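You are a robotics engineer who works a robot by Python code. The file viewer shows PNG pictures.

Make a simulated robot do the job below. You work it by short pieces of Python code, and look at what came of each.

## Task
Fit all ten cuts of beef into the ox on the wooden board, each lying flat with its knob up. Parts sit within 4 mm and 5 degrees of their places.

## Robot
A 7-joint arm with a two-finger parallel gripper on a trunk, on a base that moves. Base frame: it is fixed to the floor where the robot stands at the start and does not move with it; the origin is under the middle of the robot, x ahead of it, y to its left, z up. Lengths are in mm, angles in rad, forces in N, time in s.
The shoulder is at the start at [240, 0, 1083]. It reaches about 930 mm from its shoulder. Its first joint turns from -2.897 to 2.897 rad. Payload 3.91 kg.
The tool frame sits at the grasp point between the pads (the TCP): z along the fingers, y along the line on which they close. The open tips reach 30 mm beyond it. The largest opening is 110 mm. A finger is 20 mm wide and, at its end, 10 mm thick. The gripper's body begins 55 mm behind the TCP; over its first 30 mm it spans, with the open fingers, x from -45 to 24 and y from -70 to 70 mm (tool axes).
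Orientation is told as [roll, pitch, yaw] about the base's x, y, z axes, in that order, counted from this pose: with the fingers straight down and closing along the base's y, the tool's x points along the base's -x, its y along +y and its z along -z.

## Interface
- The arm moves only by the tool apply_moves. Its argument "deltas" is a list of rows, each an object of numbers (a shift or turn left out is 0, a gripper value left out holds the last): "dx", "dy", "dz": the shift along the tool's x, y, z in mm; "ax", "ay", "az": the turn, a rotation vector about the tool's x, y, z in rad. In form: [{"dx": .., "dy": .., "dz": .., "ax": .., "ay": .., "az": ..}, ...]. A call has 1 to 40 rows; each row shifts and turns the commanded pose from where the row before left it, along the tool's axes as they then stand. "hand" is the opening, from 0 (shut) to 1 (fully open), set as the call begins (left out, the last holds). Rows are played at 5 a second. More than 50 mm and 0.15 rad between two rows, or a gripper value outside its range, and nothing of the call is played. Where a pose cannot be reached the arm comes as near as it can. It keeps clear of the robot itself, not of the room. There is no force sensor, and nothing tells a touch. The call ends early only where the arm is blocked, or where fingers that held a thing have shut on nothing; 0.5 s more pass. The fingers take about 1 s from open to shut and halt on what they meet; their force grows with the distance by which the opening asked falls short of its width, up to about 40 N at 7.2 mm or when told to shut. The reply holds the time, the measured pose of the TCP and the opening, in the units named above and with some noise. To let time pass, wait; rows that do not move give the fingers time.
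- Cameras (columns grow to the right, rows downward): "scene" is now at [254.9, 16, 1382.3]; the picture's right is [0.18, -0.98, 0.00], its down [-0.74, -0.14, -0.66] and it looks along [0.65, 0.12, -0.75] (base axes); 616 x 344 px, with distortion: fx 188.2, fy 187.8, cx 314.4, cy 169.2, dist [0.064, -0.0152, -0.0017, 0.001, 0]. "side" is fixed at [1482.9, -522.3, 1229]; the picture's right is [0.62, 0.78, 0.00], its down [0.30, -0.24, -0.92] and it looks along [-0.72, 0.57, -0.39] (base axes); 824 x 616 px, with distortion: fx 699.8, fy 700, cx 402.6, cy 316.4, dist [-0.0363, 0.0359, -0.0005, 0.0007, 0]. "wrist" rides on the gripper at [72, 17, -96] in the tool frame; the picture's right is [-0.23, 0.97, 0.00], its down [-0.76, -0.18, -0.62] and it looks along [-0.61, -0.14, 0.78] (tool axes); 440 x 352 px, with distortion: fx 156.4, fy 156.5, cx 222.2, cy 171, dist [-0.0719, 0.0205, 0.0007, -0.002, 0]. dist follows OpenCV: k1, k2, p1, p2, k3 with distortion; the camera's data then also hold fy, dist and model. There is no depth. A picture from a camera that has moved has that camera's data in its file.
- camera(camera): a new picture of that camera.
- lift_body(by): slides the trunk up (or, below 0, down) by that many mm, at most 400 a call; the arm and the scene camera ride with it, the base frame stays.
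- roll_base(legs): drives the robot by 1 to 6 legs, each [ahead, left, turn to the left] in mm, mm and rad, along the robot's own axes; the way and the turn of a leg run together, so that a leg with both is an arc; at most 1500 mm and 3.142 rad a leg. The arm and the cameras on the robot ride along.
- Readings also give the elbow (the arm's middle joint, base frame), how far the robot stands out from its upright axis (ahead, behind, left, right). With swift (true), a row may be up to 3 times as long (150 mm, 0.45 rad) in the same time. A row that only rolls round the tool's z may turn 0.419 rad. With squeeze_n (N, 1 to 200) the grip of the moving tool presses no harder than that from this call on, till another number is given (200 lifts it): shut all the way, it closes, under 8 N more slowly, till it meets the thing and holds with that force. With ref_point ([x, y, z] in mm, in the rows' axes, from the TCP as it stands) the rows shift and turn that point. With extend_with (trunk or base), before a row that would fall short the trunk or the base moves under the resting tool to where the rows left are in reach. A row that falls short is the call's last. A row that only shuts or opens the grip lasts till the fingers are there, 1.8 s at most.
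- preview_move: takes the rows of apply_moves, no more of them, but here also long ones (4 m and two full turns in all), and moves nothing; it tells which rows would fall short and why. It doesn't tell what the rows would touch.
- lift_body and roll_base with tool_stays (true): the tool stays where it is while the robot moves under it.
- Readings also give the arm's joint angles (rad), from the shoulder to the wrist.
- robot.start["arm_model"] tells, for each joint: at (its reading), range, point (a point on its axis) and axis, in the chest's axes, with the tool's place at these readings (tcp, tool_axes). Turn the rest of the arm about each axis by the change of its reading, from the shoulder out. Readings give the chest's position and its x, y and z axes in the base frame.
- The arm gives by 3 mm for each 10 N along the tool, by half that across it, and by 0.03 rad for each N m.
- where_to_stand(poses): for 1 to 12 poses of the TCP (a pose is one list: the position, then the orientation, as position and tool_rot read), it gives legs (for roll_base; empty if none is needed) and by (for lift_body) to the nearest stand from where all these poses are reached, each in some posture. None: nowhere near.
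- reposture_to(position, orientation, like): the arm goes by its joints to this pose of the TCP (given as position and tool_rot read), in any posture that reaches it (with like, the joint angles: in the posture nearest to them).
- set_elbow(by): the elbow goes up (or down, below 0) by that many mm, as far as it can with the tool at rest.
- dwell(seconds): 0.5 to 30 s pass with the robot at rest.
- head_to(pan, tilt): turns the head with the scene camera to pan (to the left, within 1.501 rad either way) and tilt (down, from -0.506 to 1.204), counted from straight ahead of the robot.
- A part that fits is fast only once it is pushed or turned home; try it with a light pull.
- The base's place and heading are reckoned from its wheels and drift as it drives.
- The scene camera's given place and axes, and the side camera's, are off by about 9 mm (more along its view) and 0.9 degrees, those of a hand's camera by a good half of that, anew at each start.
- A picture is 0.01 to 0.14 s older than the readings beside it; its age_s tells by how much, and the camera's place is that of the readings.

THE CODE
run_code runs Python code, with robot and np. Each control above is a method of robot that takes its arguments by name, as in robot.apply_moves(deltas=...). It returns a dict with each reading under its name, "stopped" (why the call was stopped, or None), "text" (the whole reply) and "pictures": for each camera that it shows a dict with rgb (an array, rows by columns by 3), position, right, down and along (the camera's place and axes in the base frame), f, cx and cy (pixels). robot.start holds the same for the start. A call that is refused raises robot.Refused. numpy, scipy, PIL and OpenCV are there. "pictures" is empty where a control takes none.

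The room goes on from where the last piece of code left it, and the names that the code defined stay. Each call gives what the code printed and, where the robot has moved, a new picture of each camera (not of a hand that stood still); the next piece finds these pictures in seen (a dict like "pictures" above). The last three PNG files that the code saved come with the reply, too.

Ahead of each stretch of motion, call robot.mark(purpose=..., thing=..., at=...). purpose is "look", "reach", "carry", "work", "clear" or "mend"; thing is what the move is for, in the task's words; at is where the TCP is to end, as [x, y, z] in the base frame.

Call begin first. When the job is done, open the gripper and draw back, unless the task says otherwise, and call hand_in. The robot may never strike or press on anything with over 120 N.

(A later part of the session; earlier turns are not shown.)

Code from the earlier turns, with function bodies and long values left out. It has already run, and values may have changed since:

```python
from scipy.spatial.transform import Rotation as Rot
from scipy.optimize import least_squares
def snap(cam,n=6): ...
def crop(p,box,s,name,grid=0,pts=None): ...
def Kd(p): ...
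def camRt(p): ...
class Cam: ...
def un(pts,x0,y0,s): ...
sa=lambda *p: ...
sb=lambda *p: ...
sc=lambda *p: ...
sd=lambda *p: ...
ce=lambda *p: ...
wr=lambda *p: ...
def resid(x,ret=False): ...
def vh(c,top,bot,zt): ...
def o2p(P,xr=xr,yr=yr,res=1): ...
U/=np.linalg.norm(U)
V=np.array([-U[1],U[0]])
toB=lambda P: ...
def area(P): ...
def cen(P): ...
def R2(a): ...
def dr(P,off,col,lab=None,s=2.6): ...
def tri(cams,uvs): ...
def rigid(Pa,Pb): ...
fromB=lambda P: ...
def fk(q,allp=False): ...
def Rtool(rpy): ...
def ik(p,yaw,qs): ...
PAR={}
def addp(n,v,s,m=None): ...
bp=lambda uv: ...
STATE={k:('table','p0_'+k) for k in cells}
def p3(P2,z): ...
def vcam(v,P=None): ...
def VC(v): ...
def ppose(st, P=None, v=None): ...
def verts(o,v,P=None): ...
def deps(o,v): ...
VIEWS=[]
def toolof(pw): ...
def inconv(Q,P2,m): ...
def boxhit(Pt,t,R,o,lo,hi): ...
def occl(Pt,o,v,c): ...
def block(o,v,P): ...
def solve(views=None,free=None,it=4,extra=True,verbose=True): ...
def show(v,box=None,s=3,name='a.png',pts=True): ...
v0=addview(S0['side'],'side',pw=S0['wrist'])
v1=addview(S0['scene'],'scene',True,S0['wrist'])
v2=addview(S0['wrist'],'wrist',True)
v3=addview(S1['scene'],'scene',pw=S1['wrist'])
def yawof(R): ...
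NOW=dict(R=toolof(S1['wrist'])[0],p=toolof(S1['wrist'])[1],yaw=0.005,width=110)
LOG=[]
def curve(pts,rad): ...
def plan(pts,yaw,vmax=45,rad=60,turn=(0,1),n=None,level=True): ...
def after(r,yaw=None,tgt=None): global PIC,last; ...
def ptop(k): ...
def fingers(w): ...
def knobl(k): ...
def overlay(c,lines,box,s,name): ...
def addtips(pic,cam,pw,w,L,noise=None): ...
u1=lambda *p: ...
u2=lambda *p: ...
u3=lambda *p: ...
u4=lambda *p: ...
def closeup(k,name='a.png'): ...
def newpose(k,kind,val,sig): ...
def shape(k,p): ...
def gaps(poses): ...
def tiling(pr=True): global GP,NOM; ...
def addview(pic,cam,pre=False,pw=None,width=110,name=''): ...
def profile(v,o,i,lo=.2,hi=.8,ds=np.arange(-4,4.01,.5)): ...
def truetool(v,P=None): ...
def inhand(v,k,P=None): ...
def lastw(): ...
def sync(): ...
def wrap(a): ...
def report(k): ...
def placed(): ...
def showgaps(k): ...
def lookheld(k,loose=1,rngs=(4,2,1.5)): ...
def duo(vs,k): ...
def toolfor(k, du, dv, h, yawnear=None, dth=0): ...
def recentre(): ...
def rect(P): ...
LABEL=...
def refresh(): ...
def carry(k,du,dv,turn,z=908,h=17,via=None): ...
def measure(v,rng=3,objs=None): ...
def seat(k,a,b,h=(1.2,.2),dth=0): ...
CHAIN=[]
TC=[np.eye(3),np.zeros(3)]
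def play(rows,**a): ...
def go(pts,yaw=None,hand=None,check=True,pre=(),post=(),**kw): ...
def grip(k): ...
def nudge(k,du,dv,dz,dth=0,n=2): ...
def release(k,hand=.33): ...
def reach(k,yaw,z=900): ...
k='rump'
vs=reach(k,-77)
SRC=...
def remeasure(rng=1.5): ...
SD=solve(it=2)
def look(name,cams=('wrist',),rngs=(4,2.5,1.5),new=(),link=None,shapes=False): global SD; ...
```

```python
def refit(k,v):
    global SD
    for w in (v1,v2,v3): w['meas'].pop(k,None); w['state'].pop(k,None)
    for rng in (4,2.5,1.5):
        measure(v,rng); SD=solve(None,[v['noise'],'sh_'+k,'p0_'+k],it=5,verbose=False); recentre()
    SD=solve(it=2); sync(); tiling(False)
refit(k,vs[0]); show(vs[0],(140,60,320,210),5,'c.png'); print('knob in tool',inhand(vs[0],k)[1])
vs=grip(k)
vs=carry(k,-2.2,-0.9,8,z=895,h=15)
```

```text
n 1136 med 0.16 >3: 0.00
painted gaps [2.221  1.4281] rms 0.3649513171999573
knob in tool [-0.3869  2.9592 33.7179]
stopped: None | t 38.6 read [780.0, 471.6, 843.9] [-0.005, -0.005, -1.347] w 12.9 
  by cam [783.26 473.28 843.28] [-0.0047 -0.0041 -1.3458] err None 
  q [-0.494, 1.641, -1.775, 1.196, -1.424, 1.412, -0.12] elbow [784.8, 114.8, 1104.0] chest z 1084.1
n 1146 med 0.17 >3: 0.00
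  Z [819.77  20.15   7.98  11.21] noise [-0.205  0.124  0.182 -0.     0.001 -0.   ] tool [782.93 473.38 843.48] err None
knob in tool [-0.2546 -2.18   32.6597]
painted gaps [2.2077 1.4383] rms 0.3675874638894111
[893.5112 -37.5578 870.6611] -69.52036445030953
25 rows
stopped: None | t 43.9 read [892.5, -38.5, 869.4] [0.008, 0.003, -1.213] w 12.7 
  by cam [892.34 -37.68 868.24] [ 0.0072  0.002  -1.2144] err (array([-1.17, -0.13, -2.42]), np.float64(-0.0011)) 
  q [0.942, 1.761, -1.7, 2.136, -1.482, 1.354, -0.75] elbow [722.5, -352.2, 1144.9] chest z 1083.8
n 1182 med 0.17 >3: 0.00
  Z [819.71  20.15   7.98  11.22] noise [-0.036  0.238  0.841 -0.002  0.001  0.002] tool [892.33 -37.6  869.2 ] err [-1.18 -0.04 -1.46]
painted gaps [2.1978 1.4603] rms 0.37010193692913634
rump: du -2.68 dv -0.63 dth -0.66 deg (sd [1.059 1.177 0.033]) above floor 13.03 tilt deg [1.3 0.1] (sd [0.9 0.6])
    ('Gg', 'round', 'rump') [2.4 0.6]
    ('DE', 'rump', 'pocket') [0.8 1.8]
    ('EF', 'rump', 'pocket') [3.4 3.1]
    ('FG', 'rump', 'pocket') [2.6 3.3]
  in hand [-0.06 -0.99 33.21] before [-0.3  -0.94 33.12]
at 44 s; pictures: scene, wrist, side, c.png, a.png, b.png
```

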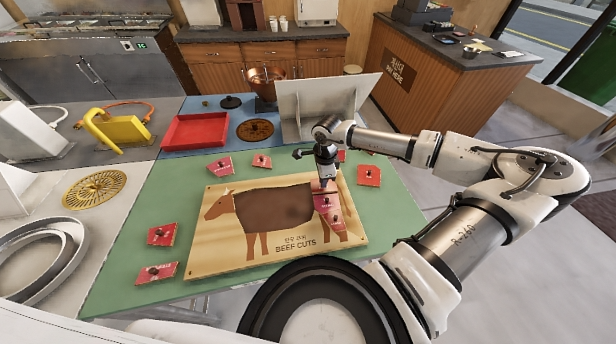

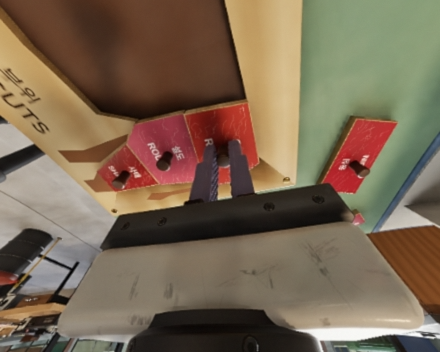

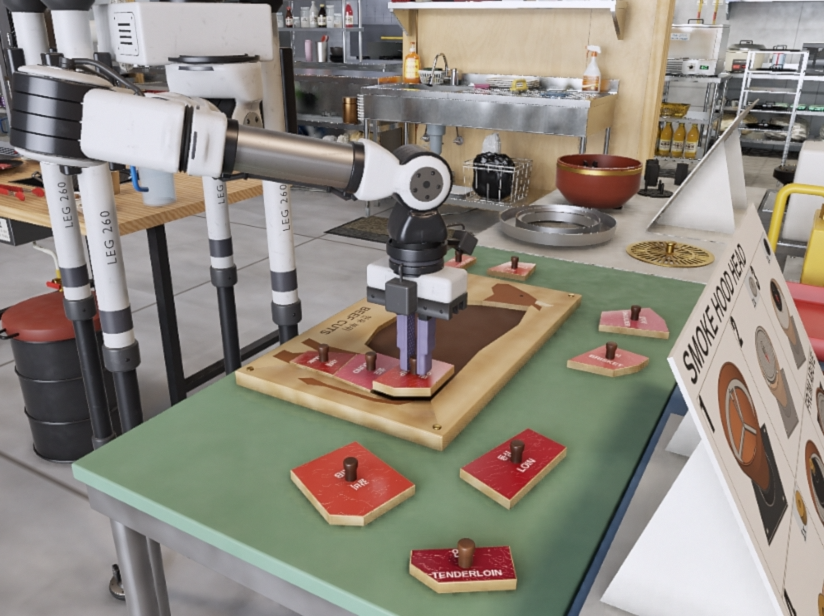

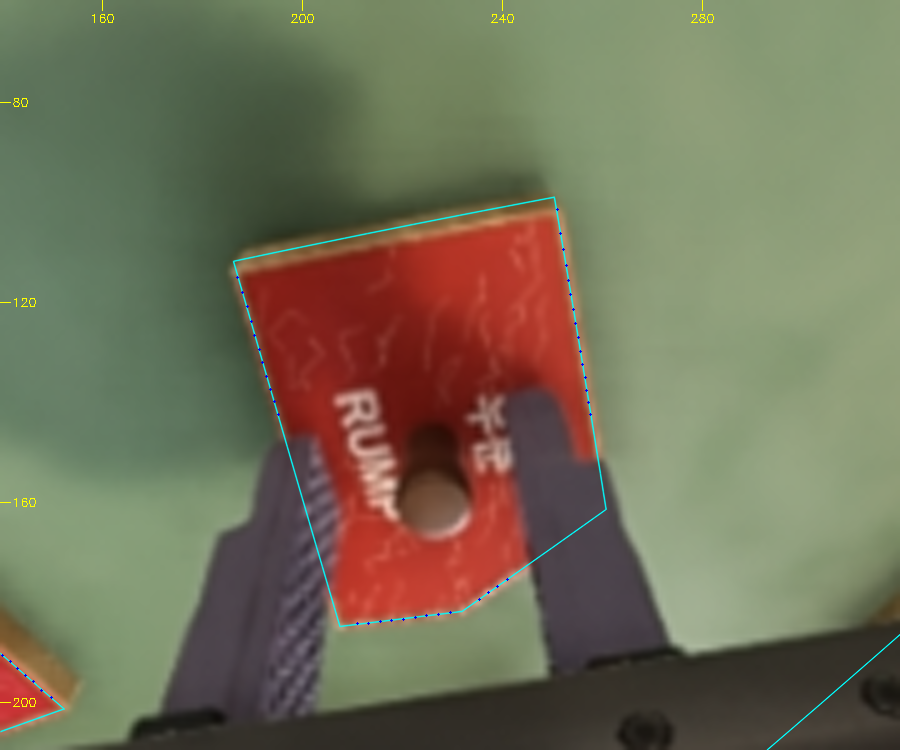

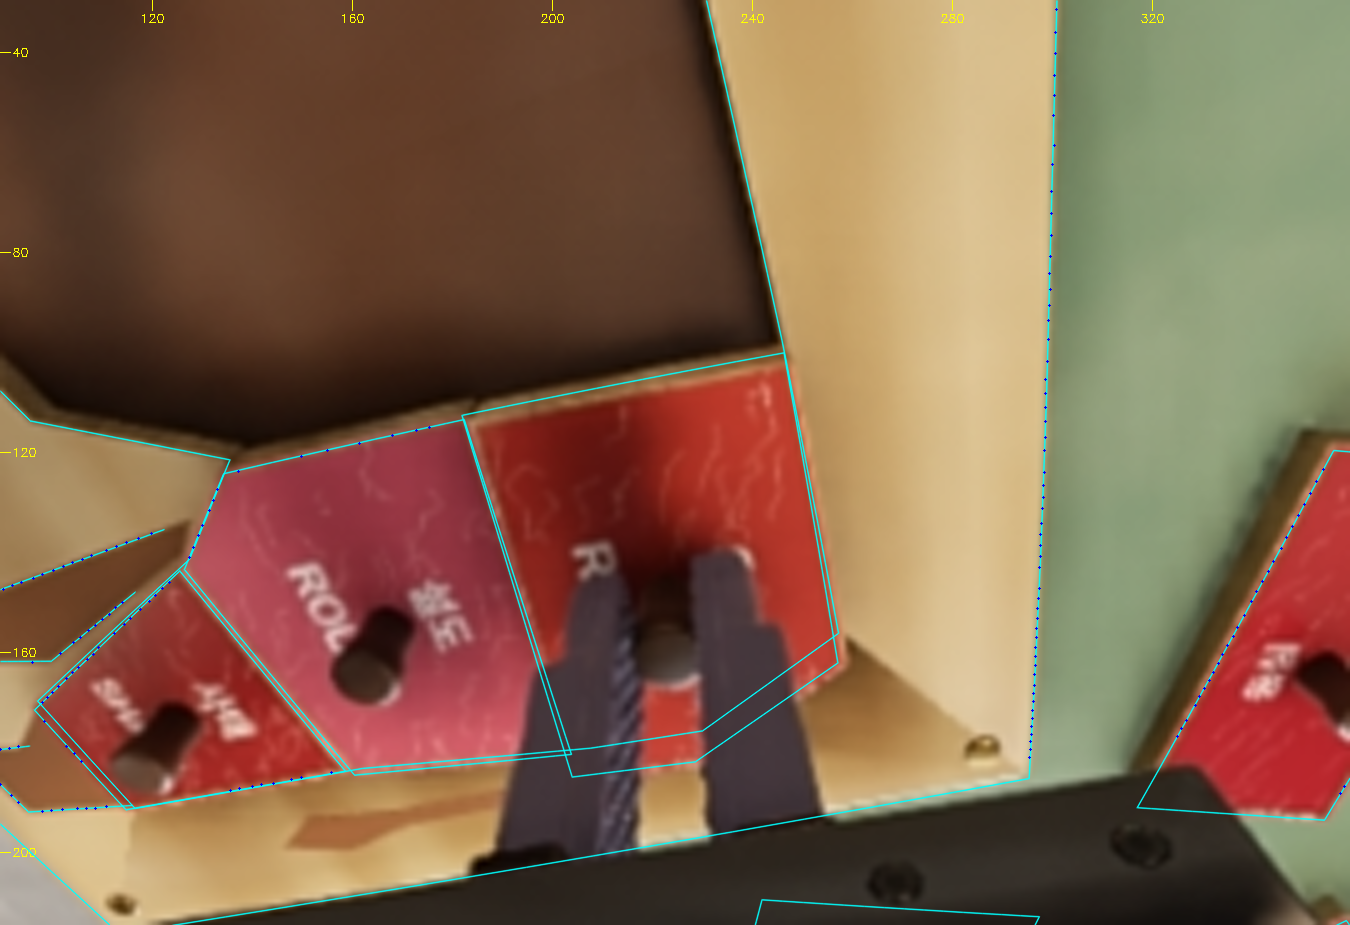

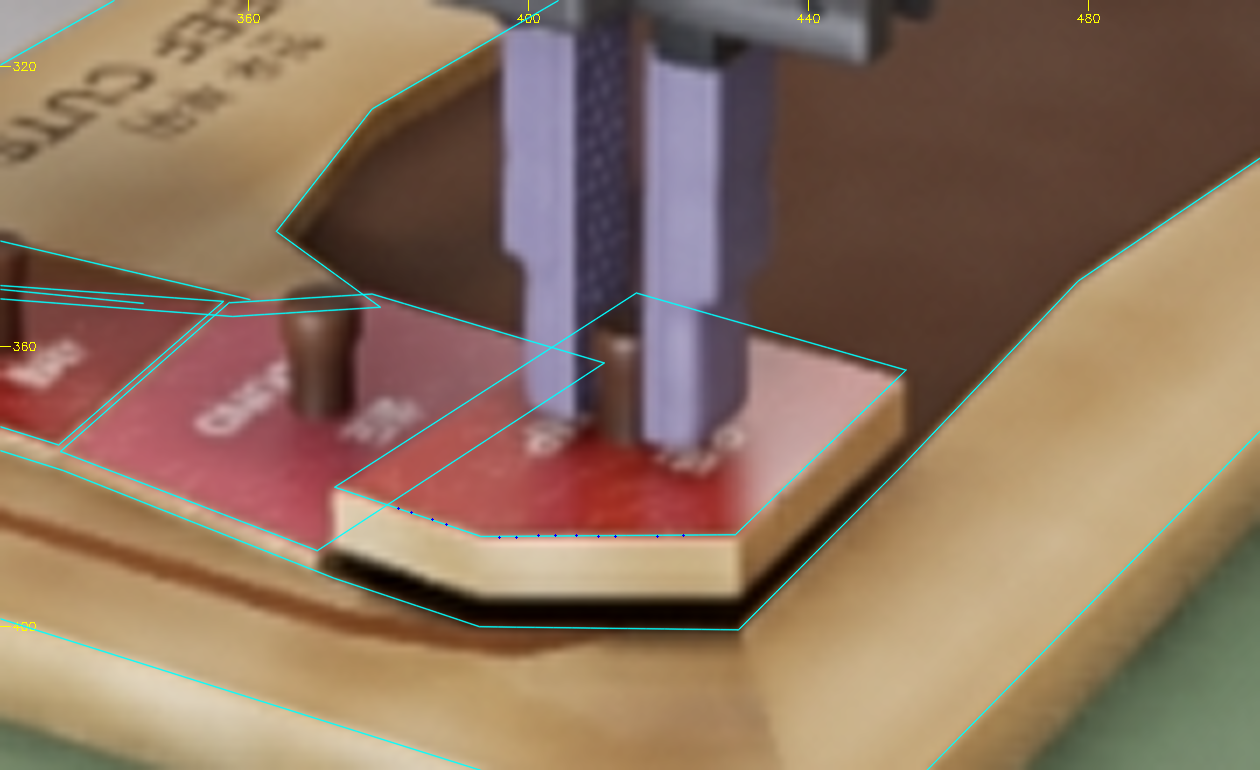

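```python
SRC=SRC.replace("j=(g[:,6:-6]*np.exp","j=(g[:,6:-6]*((g[:,6:-6]>=g[:,5:-7])&(g[:,6:-6]>=g[:,7:-5]))*np.exp")
SRC=SRC.replace("if v['state'][nb][0]!='table'","if nb in v['state'] and v['state'][nb][0]!='table'")
exec(SRC)
for rng in (4,2.5):
    for v in VIEWS[-6:]: measure(v,rng,[k]) if v['cam']=='wrist' or v['name']!='at rump' else None
    SD=solve(it=3); recentre()
for i in range(2): remeasure(); SD=solve(it=2); recentre()
sync(); tiling(); report(k); showgaps(k); print(inhand(vs[0],k)[1],PAR['Z']); duo(vs,k); show(VIEWS[-4],(140,60,320,210),5,'c.png')
def chainfit(pr=True):
    D=[(R,p,*truetool(VIEWS[i]),VIEWS[i]['name']) for R,p,i in CHAIN if i<len(VIEWS)]
    def f(x):
        R0=D[0][2]@Rot.from_rotvec(x[3:]).as_matrix(); p0=D[0][3]+x[:3]
        return np.concatenate([np.r_[pm-(p0+R0@p),Rot.from_matrix(Rm_@(R0@R).T).as_rotvec()*250] for R,p,Rm_,pm,_ in D])
    s=least_squares(f,np.zeros(6),x_scale='jac')
    if pr:
        for d,e in zip(D,s.fun.reshape(-1,6)): print(d[4],e[:3].round(2),(e[3:]*4).round(1))
    return s.fun.reshape(-1,6)[-1]
chainfit()
```

```text
n 1194 med 0.17 >3: 0.00
n 1194 med 0.17 >3: 0.00
n 1312 med 0.22 >3: 0.01
n 1328 med 0.23 >3: 0.00
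painted gaps [2.3465 1.4546] rms 0.35796338513094506
('Gg', 'round', 'rump') [2.5 2.4]
('GH', 'round', 'pocket') [1.5 1.6]
('HK', 'round', 'shank') [2.4 2.4]
('KL', 'round', 'pocket') [1.3 1.8]
('Lf', 'round', 'brisket') [2.4 2.6]
('fg', 'round', 'tender') [2.1 2.4]
('NO', 'rib', 'pocket') [1.3 2.2]
('Ob', 'rib', 'shoulder') [2.4 2. ]
('bc', 'rib', 'loin') [2.4 2.5]
('ce', 'rib', 'tender') [2.8 1.9]
('Ne', 'rib', 'brisket') [2.3 2.2]
('IJ', 'shank', 'pocket') [1.3 1.6]
('JK', 'shank', 'pocket') [2.  1.3]
('HI', 'shank', 'pocket') [1.4 1.7]
('BC', 'loin', 'pocket') [1.3 1.7]
('Cd', 'loin', 'strip') [2.2 2.4]
('cd', 'loin', 'tender') [2.8 2.5]
('ab', 'loin', 'shoulder') [2.2 2.3]
('Ba', 'loin', 'neck') [3.9 2.3]
('dh', 'tender', 'strip') [2.1 2.1]
('gh', 'tender', 'rump') [2.8 2.7]
('ef', 'tender', 'brisket') [2.2 1.9]
('LM', 'brisket', 'pocket') [1.1 1.3]
('MN', 'brisket', 'pocket') [1.2 1.4]
('PQ', 'shoulder', 'pocket') [1.7 1.1]
('Qa', 'shoulder', 'neck') [2.3 1.8]
('OP', 'shoulder', 'pocket') [1.  1.3]
('Dh', 'rump', 'strip') [2.5 2.1]
('DE', 'rump', 'pocket') [1.3 1.7]
('EF', 'rump', 'pocket') [1.7 1.5]
('FG', 'rump', 'pocket') [1.5 1.7]
('AQ', 'neck', 'pocket') [1.4 2. ]
('AB', 'neck', 'pocket') [1.6 0. ]
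('CD', 'strip', 'pocket') [1.2 1.2]
rump: du -1.93 dv -0.19 dth -0.17 deg (sd [0.281 0.371 0.017]) above floor 12.78 tilt deg [ 0.6 -0.2] (sd [0.7 0.5])
    ('Gg', 'round', 'rump') [2.9 1.8]
    ('DE', 'rump', 'pocket') [0.6 1.2]
    ('EF', 'rump', 'pocket') [2.7 2.6]
    ('FG', 'rump', 'pocket') [2.8 3. ]
[-1.5283 -0.3159 33.4892] [819.8422  20.1502   7.9115  11.0658]
held round [1.09 0.33 0.48] [ 2.7 -0.1 -1.9]
held round [2.17 0.53 1.42] [ 3.2 -1.7 -1.9]
released round [-0.11 -0.12 -0.81] [ 2.8 -0.7 -2.1]
at rump [-1.43 -0.55 -0.6 ] [-2.2  2.6 -2.9]
grip rump [-0.23  0.12  0.32] [-3.1  3.1 -3.1]
held rump [-1.49 -0.31 -0.8 ] [-0.7 -3.7 -2.9]
at 44 s; pictures: a.png, b.png, c.png
```

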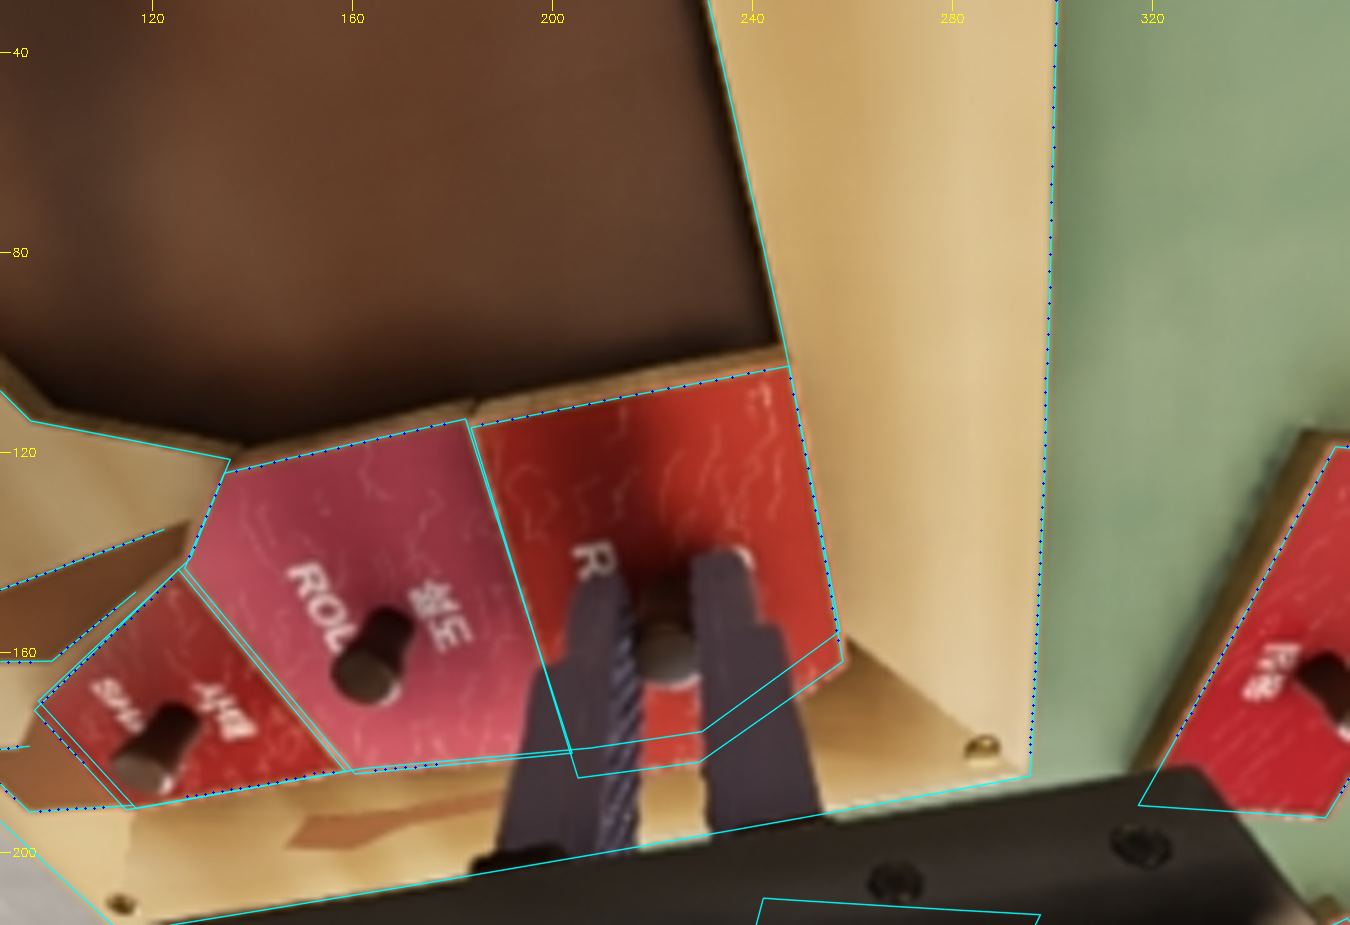

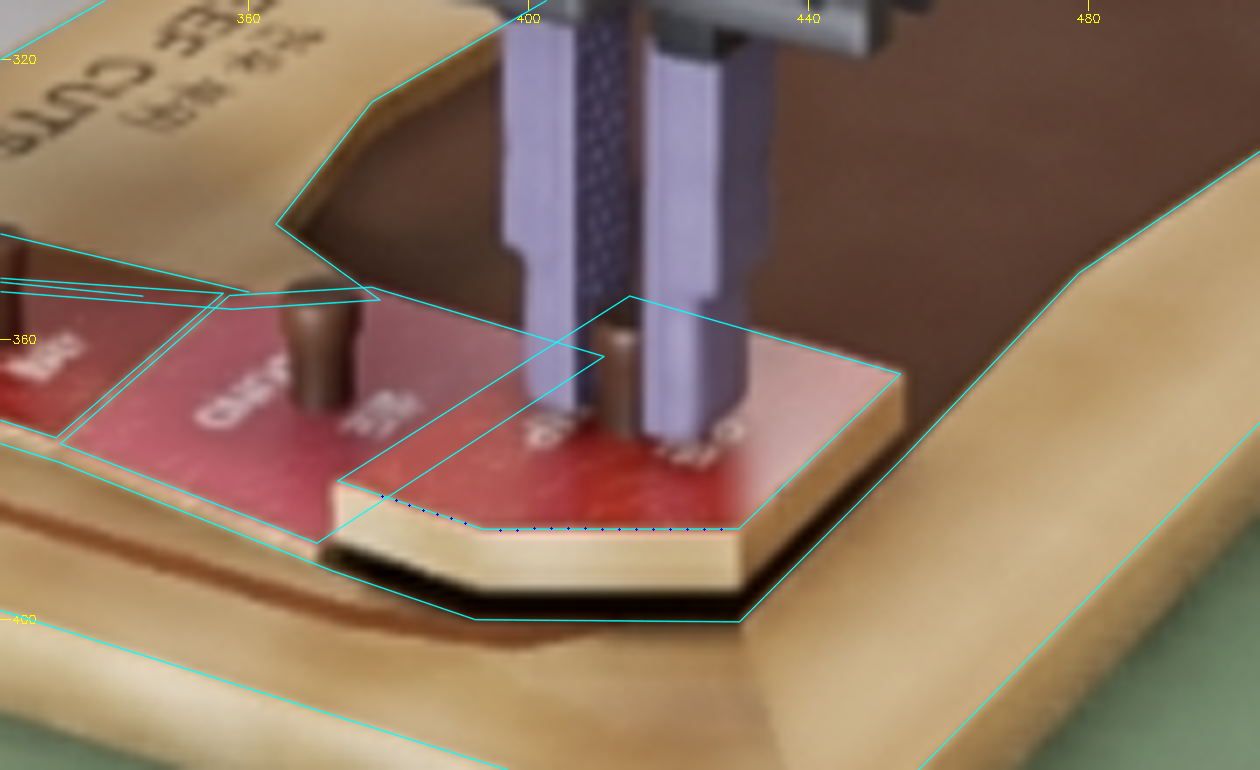

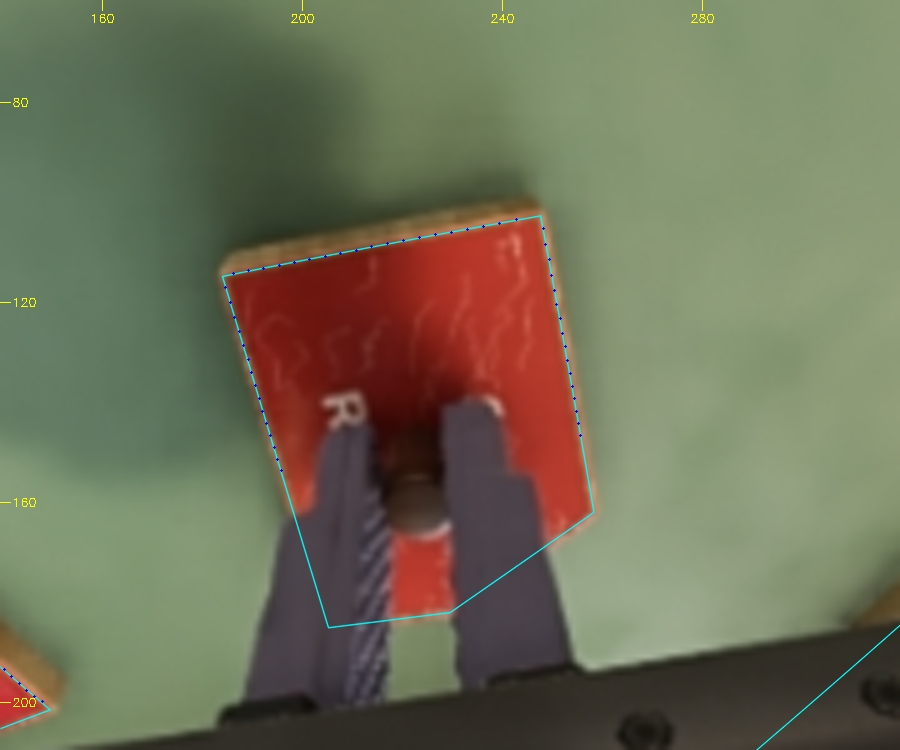

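```python
def enter(k,du,dv,h=6,dth=0,n=4):
    B_,y=toolfor(k,du,dv,h,dth=np.radians(dth)); Rh,ph=inhand(lastw(),k)
    B_=B_+Rtool([0,0,y])@ph-Rot.from_rotvec([0,0,y-NOW['yaw']]).as_matrix()@NOW['R']@ph
    A_=np.r_[B_[:2],NOW['p'][2]-.8]
    go([A_,B_],y,n=n,rad=1,turn=(0,.5),level=False)
    return lookheld(k,2,(2.5,1.5))
vs=enter(k,-2.0,-1.4,6,.3); chainfit()
```

```text
4 rows
stopped: None | t 45.2 read [891.1, -39.3, 862.8] [0.007, 0.003, -1.207] w 12.7 
  by cam [892.07 -37.99 862.73] [ 0.0056  0.0039 -1.2071] err (array([0.75, 0.35, 0.24]), np.float64(-0.0014)) 
  q [0.942, 1.752, -1.716, 2.138, -1.497, 1.346, -0.757] elbow [724.3, -350.1, 1142.2] chest z 1083.8
n 1372 med 0.23 >3: 0.00
  Z [819.86  20.16   7.93  11.06] noise [-0.155 -0.675 -0.569 -0.003 -0.001  0.001] tool [892.05 -38.99 862.41] err [ 0.73 -0.65 -0.08]
painted gaps [2.3259 1.4994] rms 0.3530474926507138
rump: du -0.99 dv -0.95 dth 0.29 deg (sd [0.318 0.435 0.017]) above floor 5.87 tilt deg [ 0.7 -0.5] (sd [1.  0.7])
    ('Gg', 'round', 'rump') [1.8 1.5]
    ('DE', 'rump', 'pocket') [1.8 1.8]
    ('EF', 'rump', 'pocket') [2.3 2.1]
    ('FG', 'rump', 'pocket') [1.7 1.9]
  in hand [-1.63 -0.24 33.55] before [-1.59 -0.3  33.5 ]
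held round [1.28 0.48 0.64] [ 2.6  0.1 -1.5]
held round [2.36 0.68 1.58] [ 3.1 -1.5 -1.5]
released round [ 0.08  0.03 -0.65] [ 2.7 -0.5 -1.7]
at rump [-1.5  -0.47 -0.55] [-2.4  2.8 -2.5]
grip rump [-0.3   0.2   0.37] [-3.3  3.4 -2.7]
held rump [-1.31 -0.09 -0.63] [-0.6 -3.3 -2.4]
held rump [-0.6  -0.83 -0.76] [ 0.  -2.2 -3.2]
at 45 s; pictures: scene, wrist, side, a.png, b.png
```

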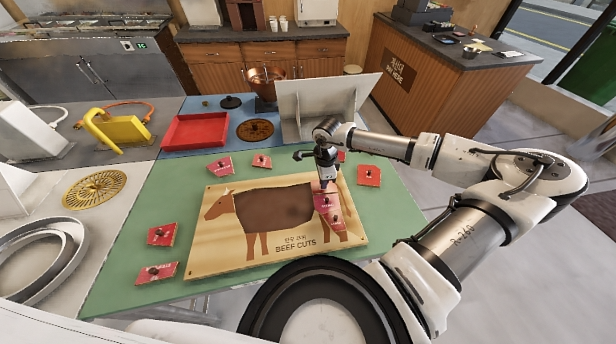

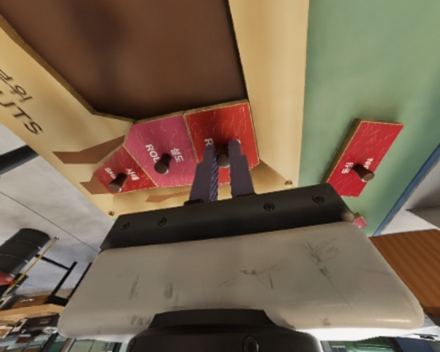

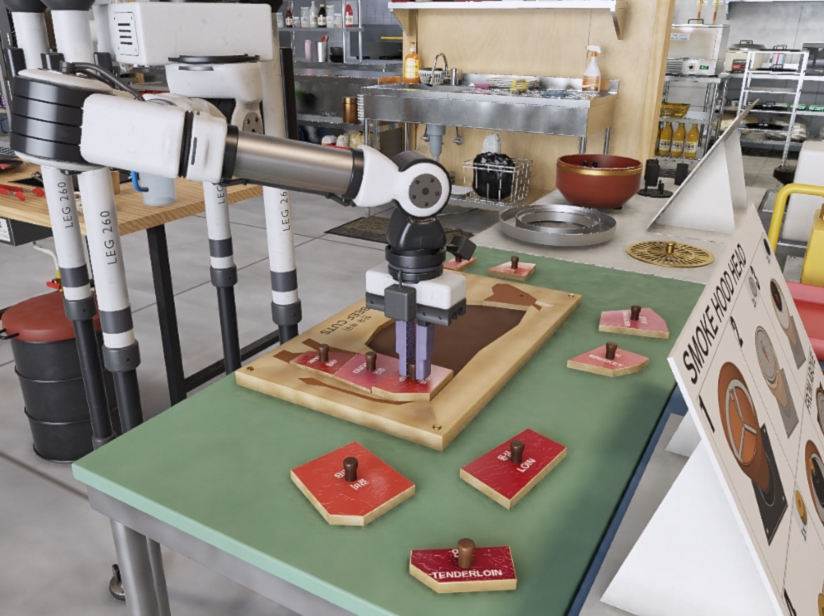

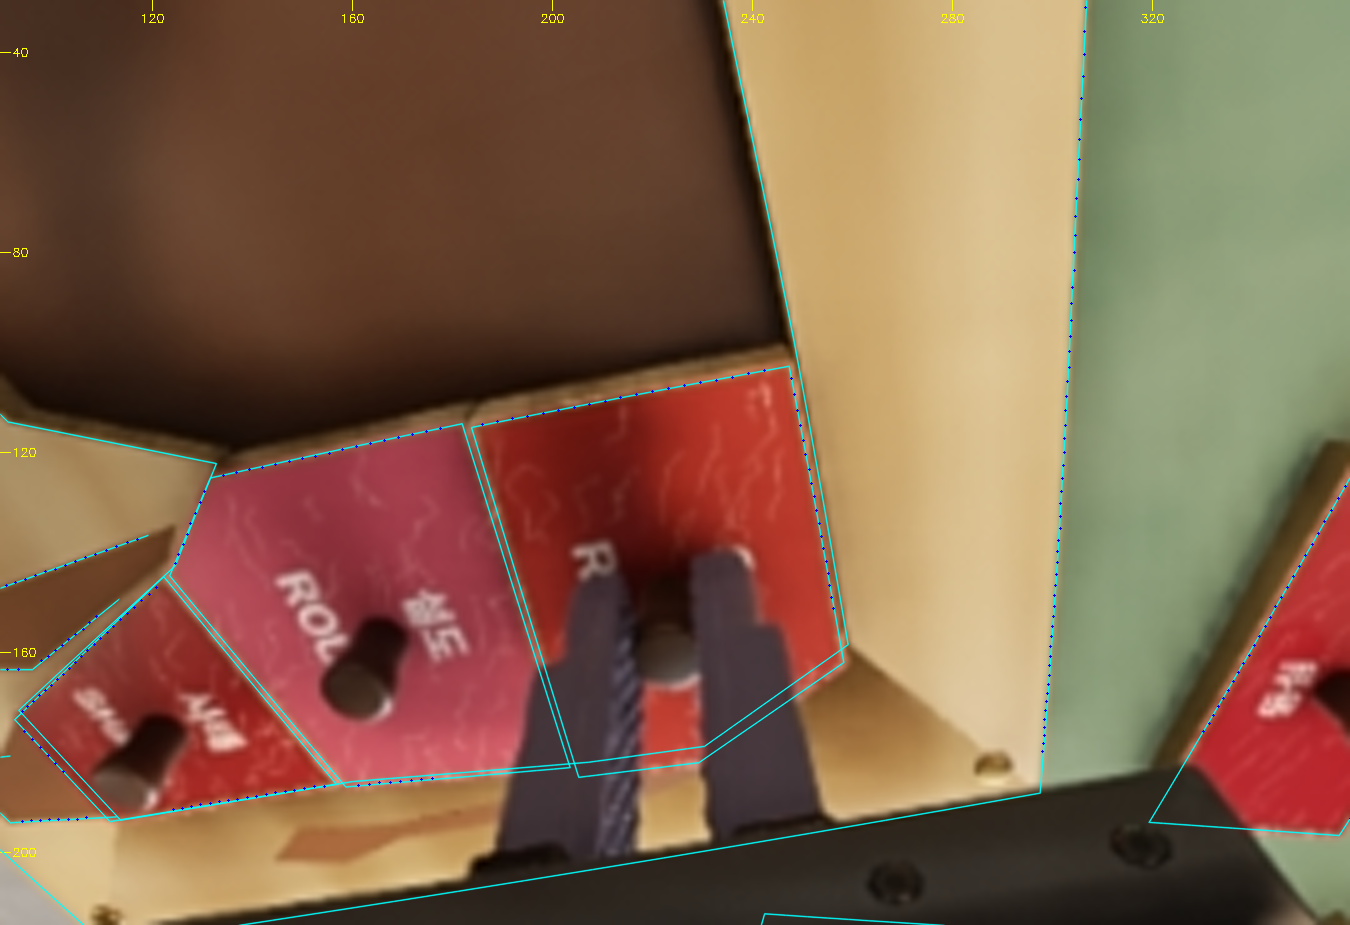

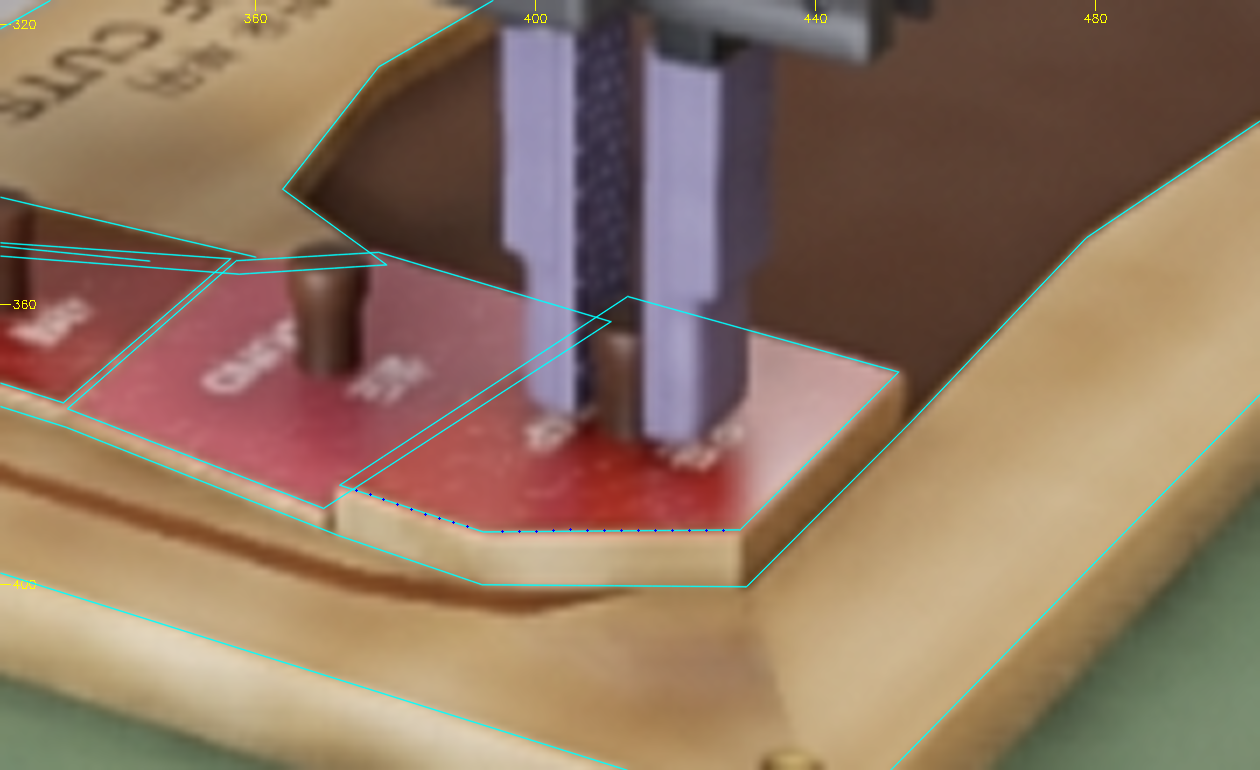

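```python
def home(k,du,dv,h=-.4,dth=0,n=3):
    p=PAR[STATE[k][1]]; Z=PAR['Z']; d=np.r_[NOM[k][:2]+du*U+dv*V-p[:2],Z[0]-Z[2]+Z[3]+h-p[3]]
    T=NOW['p']+d; robot.mark(purpose='work',thing=LABEL[k]+' cut of beef',at=list(T))
    go([NOW['p']+d*[.1,.1,.85],T],NOW['yaw']+wrap(NOM[k][2]+np.radians(dth)-p[2]),n=n,rad=1.5,level=False); return lookheld(k,2,(2.5,1.5))
vs=home(k,1.3,-.4,dth=.2)
```

```text
3 rows
stopped: None | t 46.0 read [892.1, -41.1, 856.7] [0.007, 0.003, -1.205] w 12.7 
  by cam [893.68 -40.15 858.3 ] [ 0.0072  0.0025 -1.2055] err (array([0.28, 0.77, 2.16]), np.float64(0.0024)) 
  q [0.941, 1.745, -1.728, 2.133, -1.508, 1.34, -0.761] elbow [720.5, -351.3, 1142.1] chest z 1083.8
n 1422 med 0.23 >3: 0.00
  Z [819.93  20.13   7.93  11.03] noise [-0.289  0.435 -1.362 -0.     0.002 -0.   ] tool [893.13 -39.77 856.95] err [-0.26  1.15  0.81]
painted gaps [2.3043 1.5556] rms 0.3553434634412645
rump: du 0.38 dv -0.08 dth 0.48 deg (sd [0.222 0.317 0.017]) above floor 0.10 tilt deg [-0.3 -1.4] (sd [0.6 0.5])
    ('Gg', 'round', 'rump') [2.7 2.8]
    ('DE', 'rump', 'pocket') [1.1 1. ]
    ('EF', 'rump', 'pocket') [0.8 0.4]
    ('FG', 'rump', 'pocket') [0.5 0.6]
  in hand [-1.89 -0.08 33.83] before [-1.68 -0.15 33.75]
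at 46 s; pictures: scene, wrist, side, a.png, b.png
```

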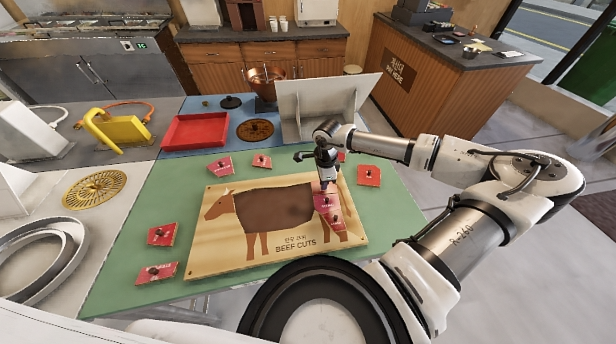

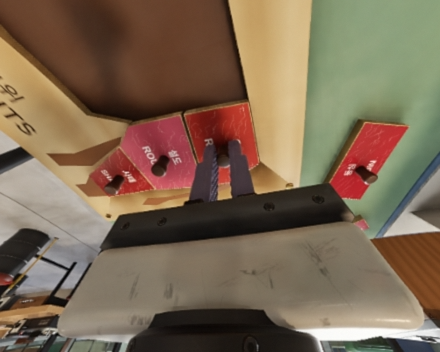

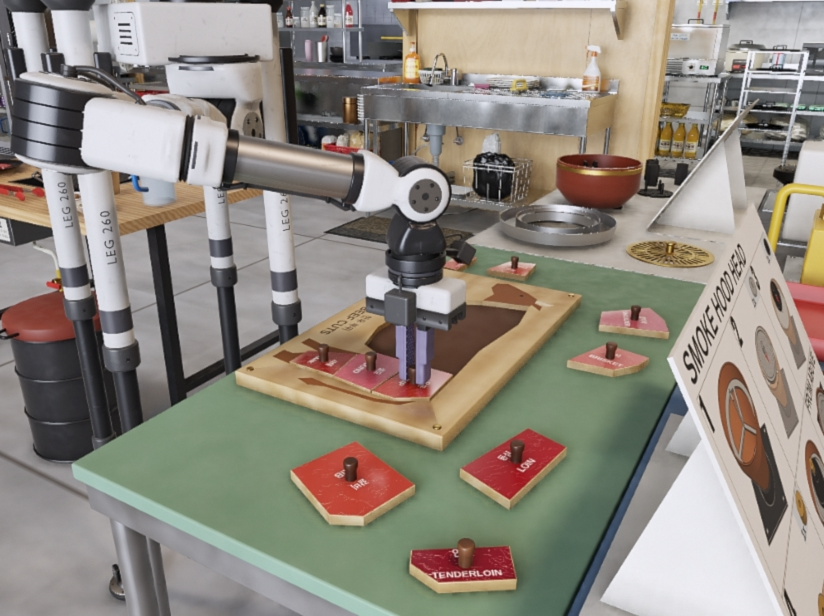

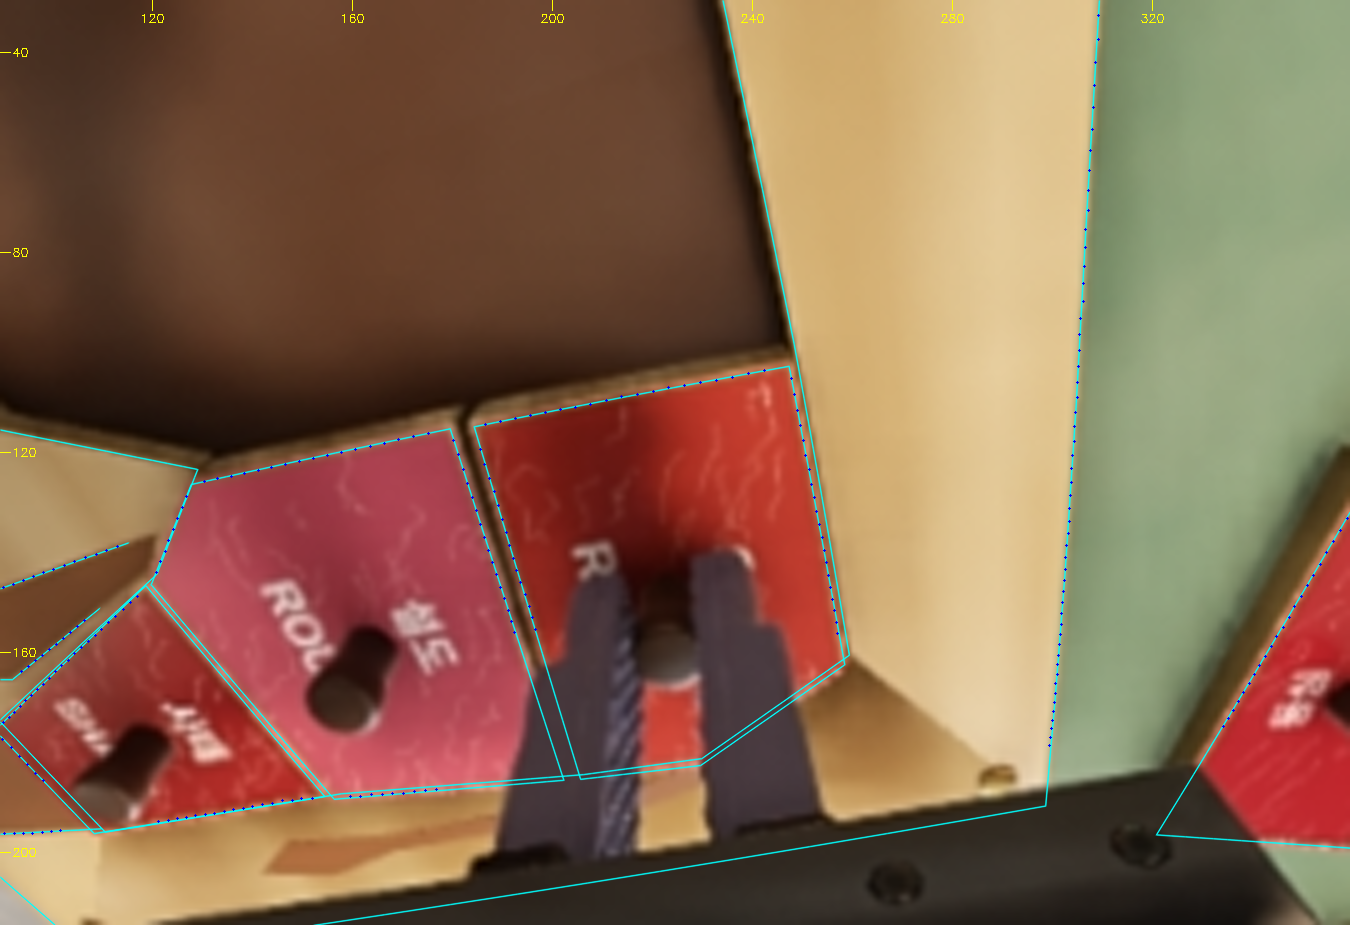

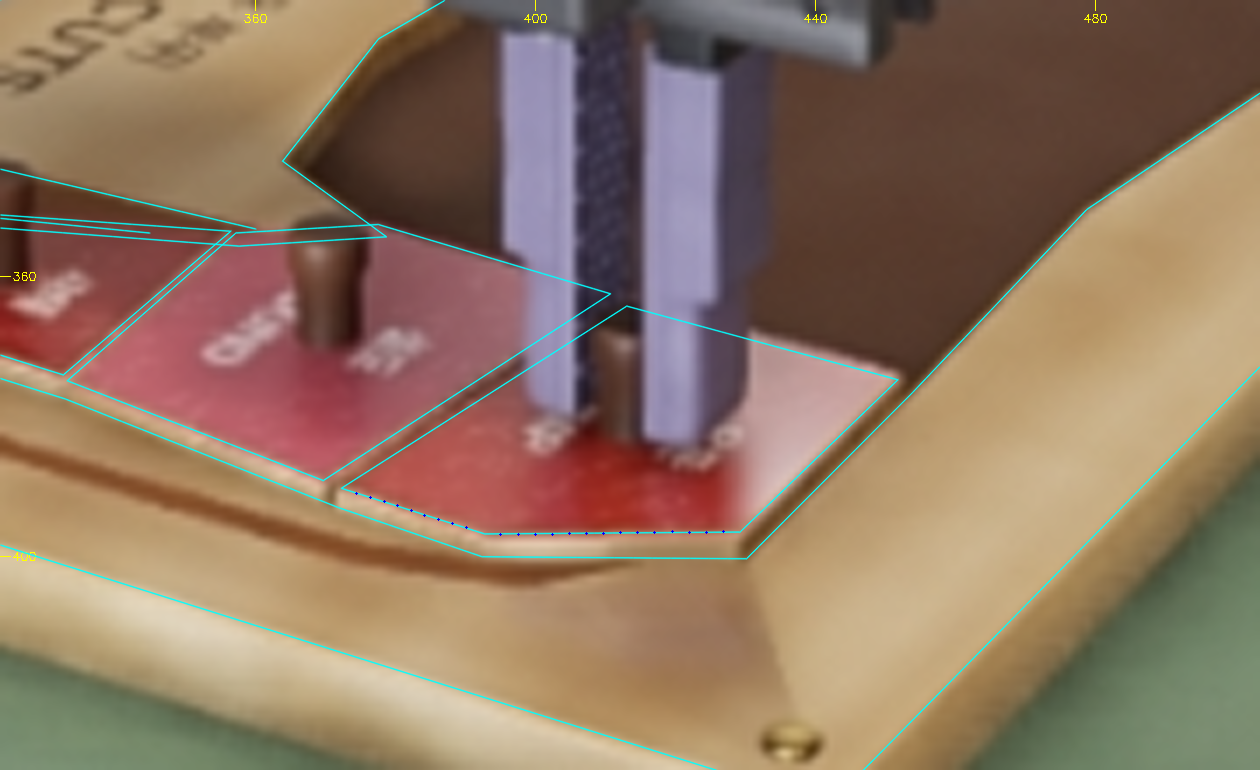

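```python
LABEL['neck']='chuck'
vs=release(k)
k='neck'; vs=reach(k,-105); refit(k,vs[0]); show(vs[0],(60,0,400,215),4,'a.png'); print('knob in tool',inhand(vs[0],k)[1])
```

```text
stopped: None | t 46.8 read [892.2, -41.3, 856.6] [0.007, 0.003, -1.207] w 36.9 
  by cam [893.75 -40.31 858.24] [ 0.007   0.0019 -1.2059] err None 
  q [0.941, 1.745, -1.728, 2.133, -1.508, 1.34, -0.759] elbow [724.1, -352.0, 1142.0] chest z 1083.8
n 1482 med 0.24 >3: 0.00
  Z [819.98  20.07   7.94  10.99] noise [-0.394  0.25  -1.115  0.     0.002 -0.   ] tool [893.18 -40.02 857.08] err None
painted gaps [2.2776 1.611 ] rms 0.3634043583982831
round: du 0.35 dv -2.10 dth 0.46 deg (sd [0.245 0.201 0.016])
shank: du -0.89 dv -1.22 dth 0.20 deg (sd [0.278 0.245 0.016])
rump: du 0.07 dv -0.04 dth 0.28 deg (sd [0.236 0.218 0.017])
    ('Gg', 'round', 'rump') [3.2 2.9]
    ('DE', 'rump', 'pocket') [1.2 1.1]
    ('EF', 'rump', 'pocket') [0.8 1. ]
    ('FG', 'rump', 'pocket') [1. 1.]
20 rows
stopped: None | t 51.2 read [638.0, 401.3, 844.6] [-0.004, -0.008, -1.833] w 36.9 
  by cam [639.65 402.57 844.96] [-0.002  -0.0059 -1.832 ] err (array([ 0.81, -1.16,  0.57]), np.float64(0.0006)) 
  q [-0.421, 1.768, -1.827, 1.754, -1.41, 1.29, 0.819] elbow [792.7, 89.5, 1148.0] chest z 1083.8
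n 1514 med 0.24 >3: 0.00
  Z [819.96  20.07   7.93  10.99] noise [ 0.386 -0.172  0.082  0.004  0.    -0.001] tool [639.95 402.87 844.76] err [ 1.1  -0.87  0.37]
painted gaps [2.3827 1.5775] rms 0.27866370356680537
round: du 0.27 dv -2.05 dth 0.44 deg (sd [0.242 0.193 0.016])
shank: du -0.94 dv -1.26 dth 0.34 deg (sd [0.262 0.228 0.016])
rump: du 0.14 dv -0.09 dth 0.30 deg (sd [0.23  0.215 0.017])
knob in tool [ 1.035  -1.3046 33.8839]
n 1498 med 0.25 >3: 0.00
painted gaps [2.3878 1.575 ] rms 0.2796266426955514
knob in tool [ 1.0489 -1.2837 33.8516]
at 51 s; pictures: scene, wrist, side, c.png, b.png, a.png
```

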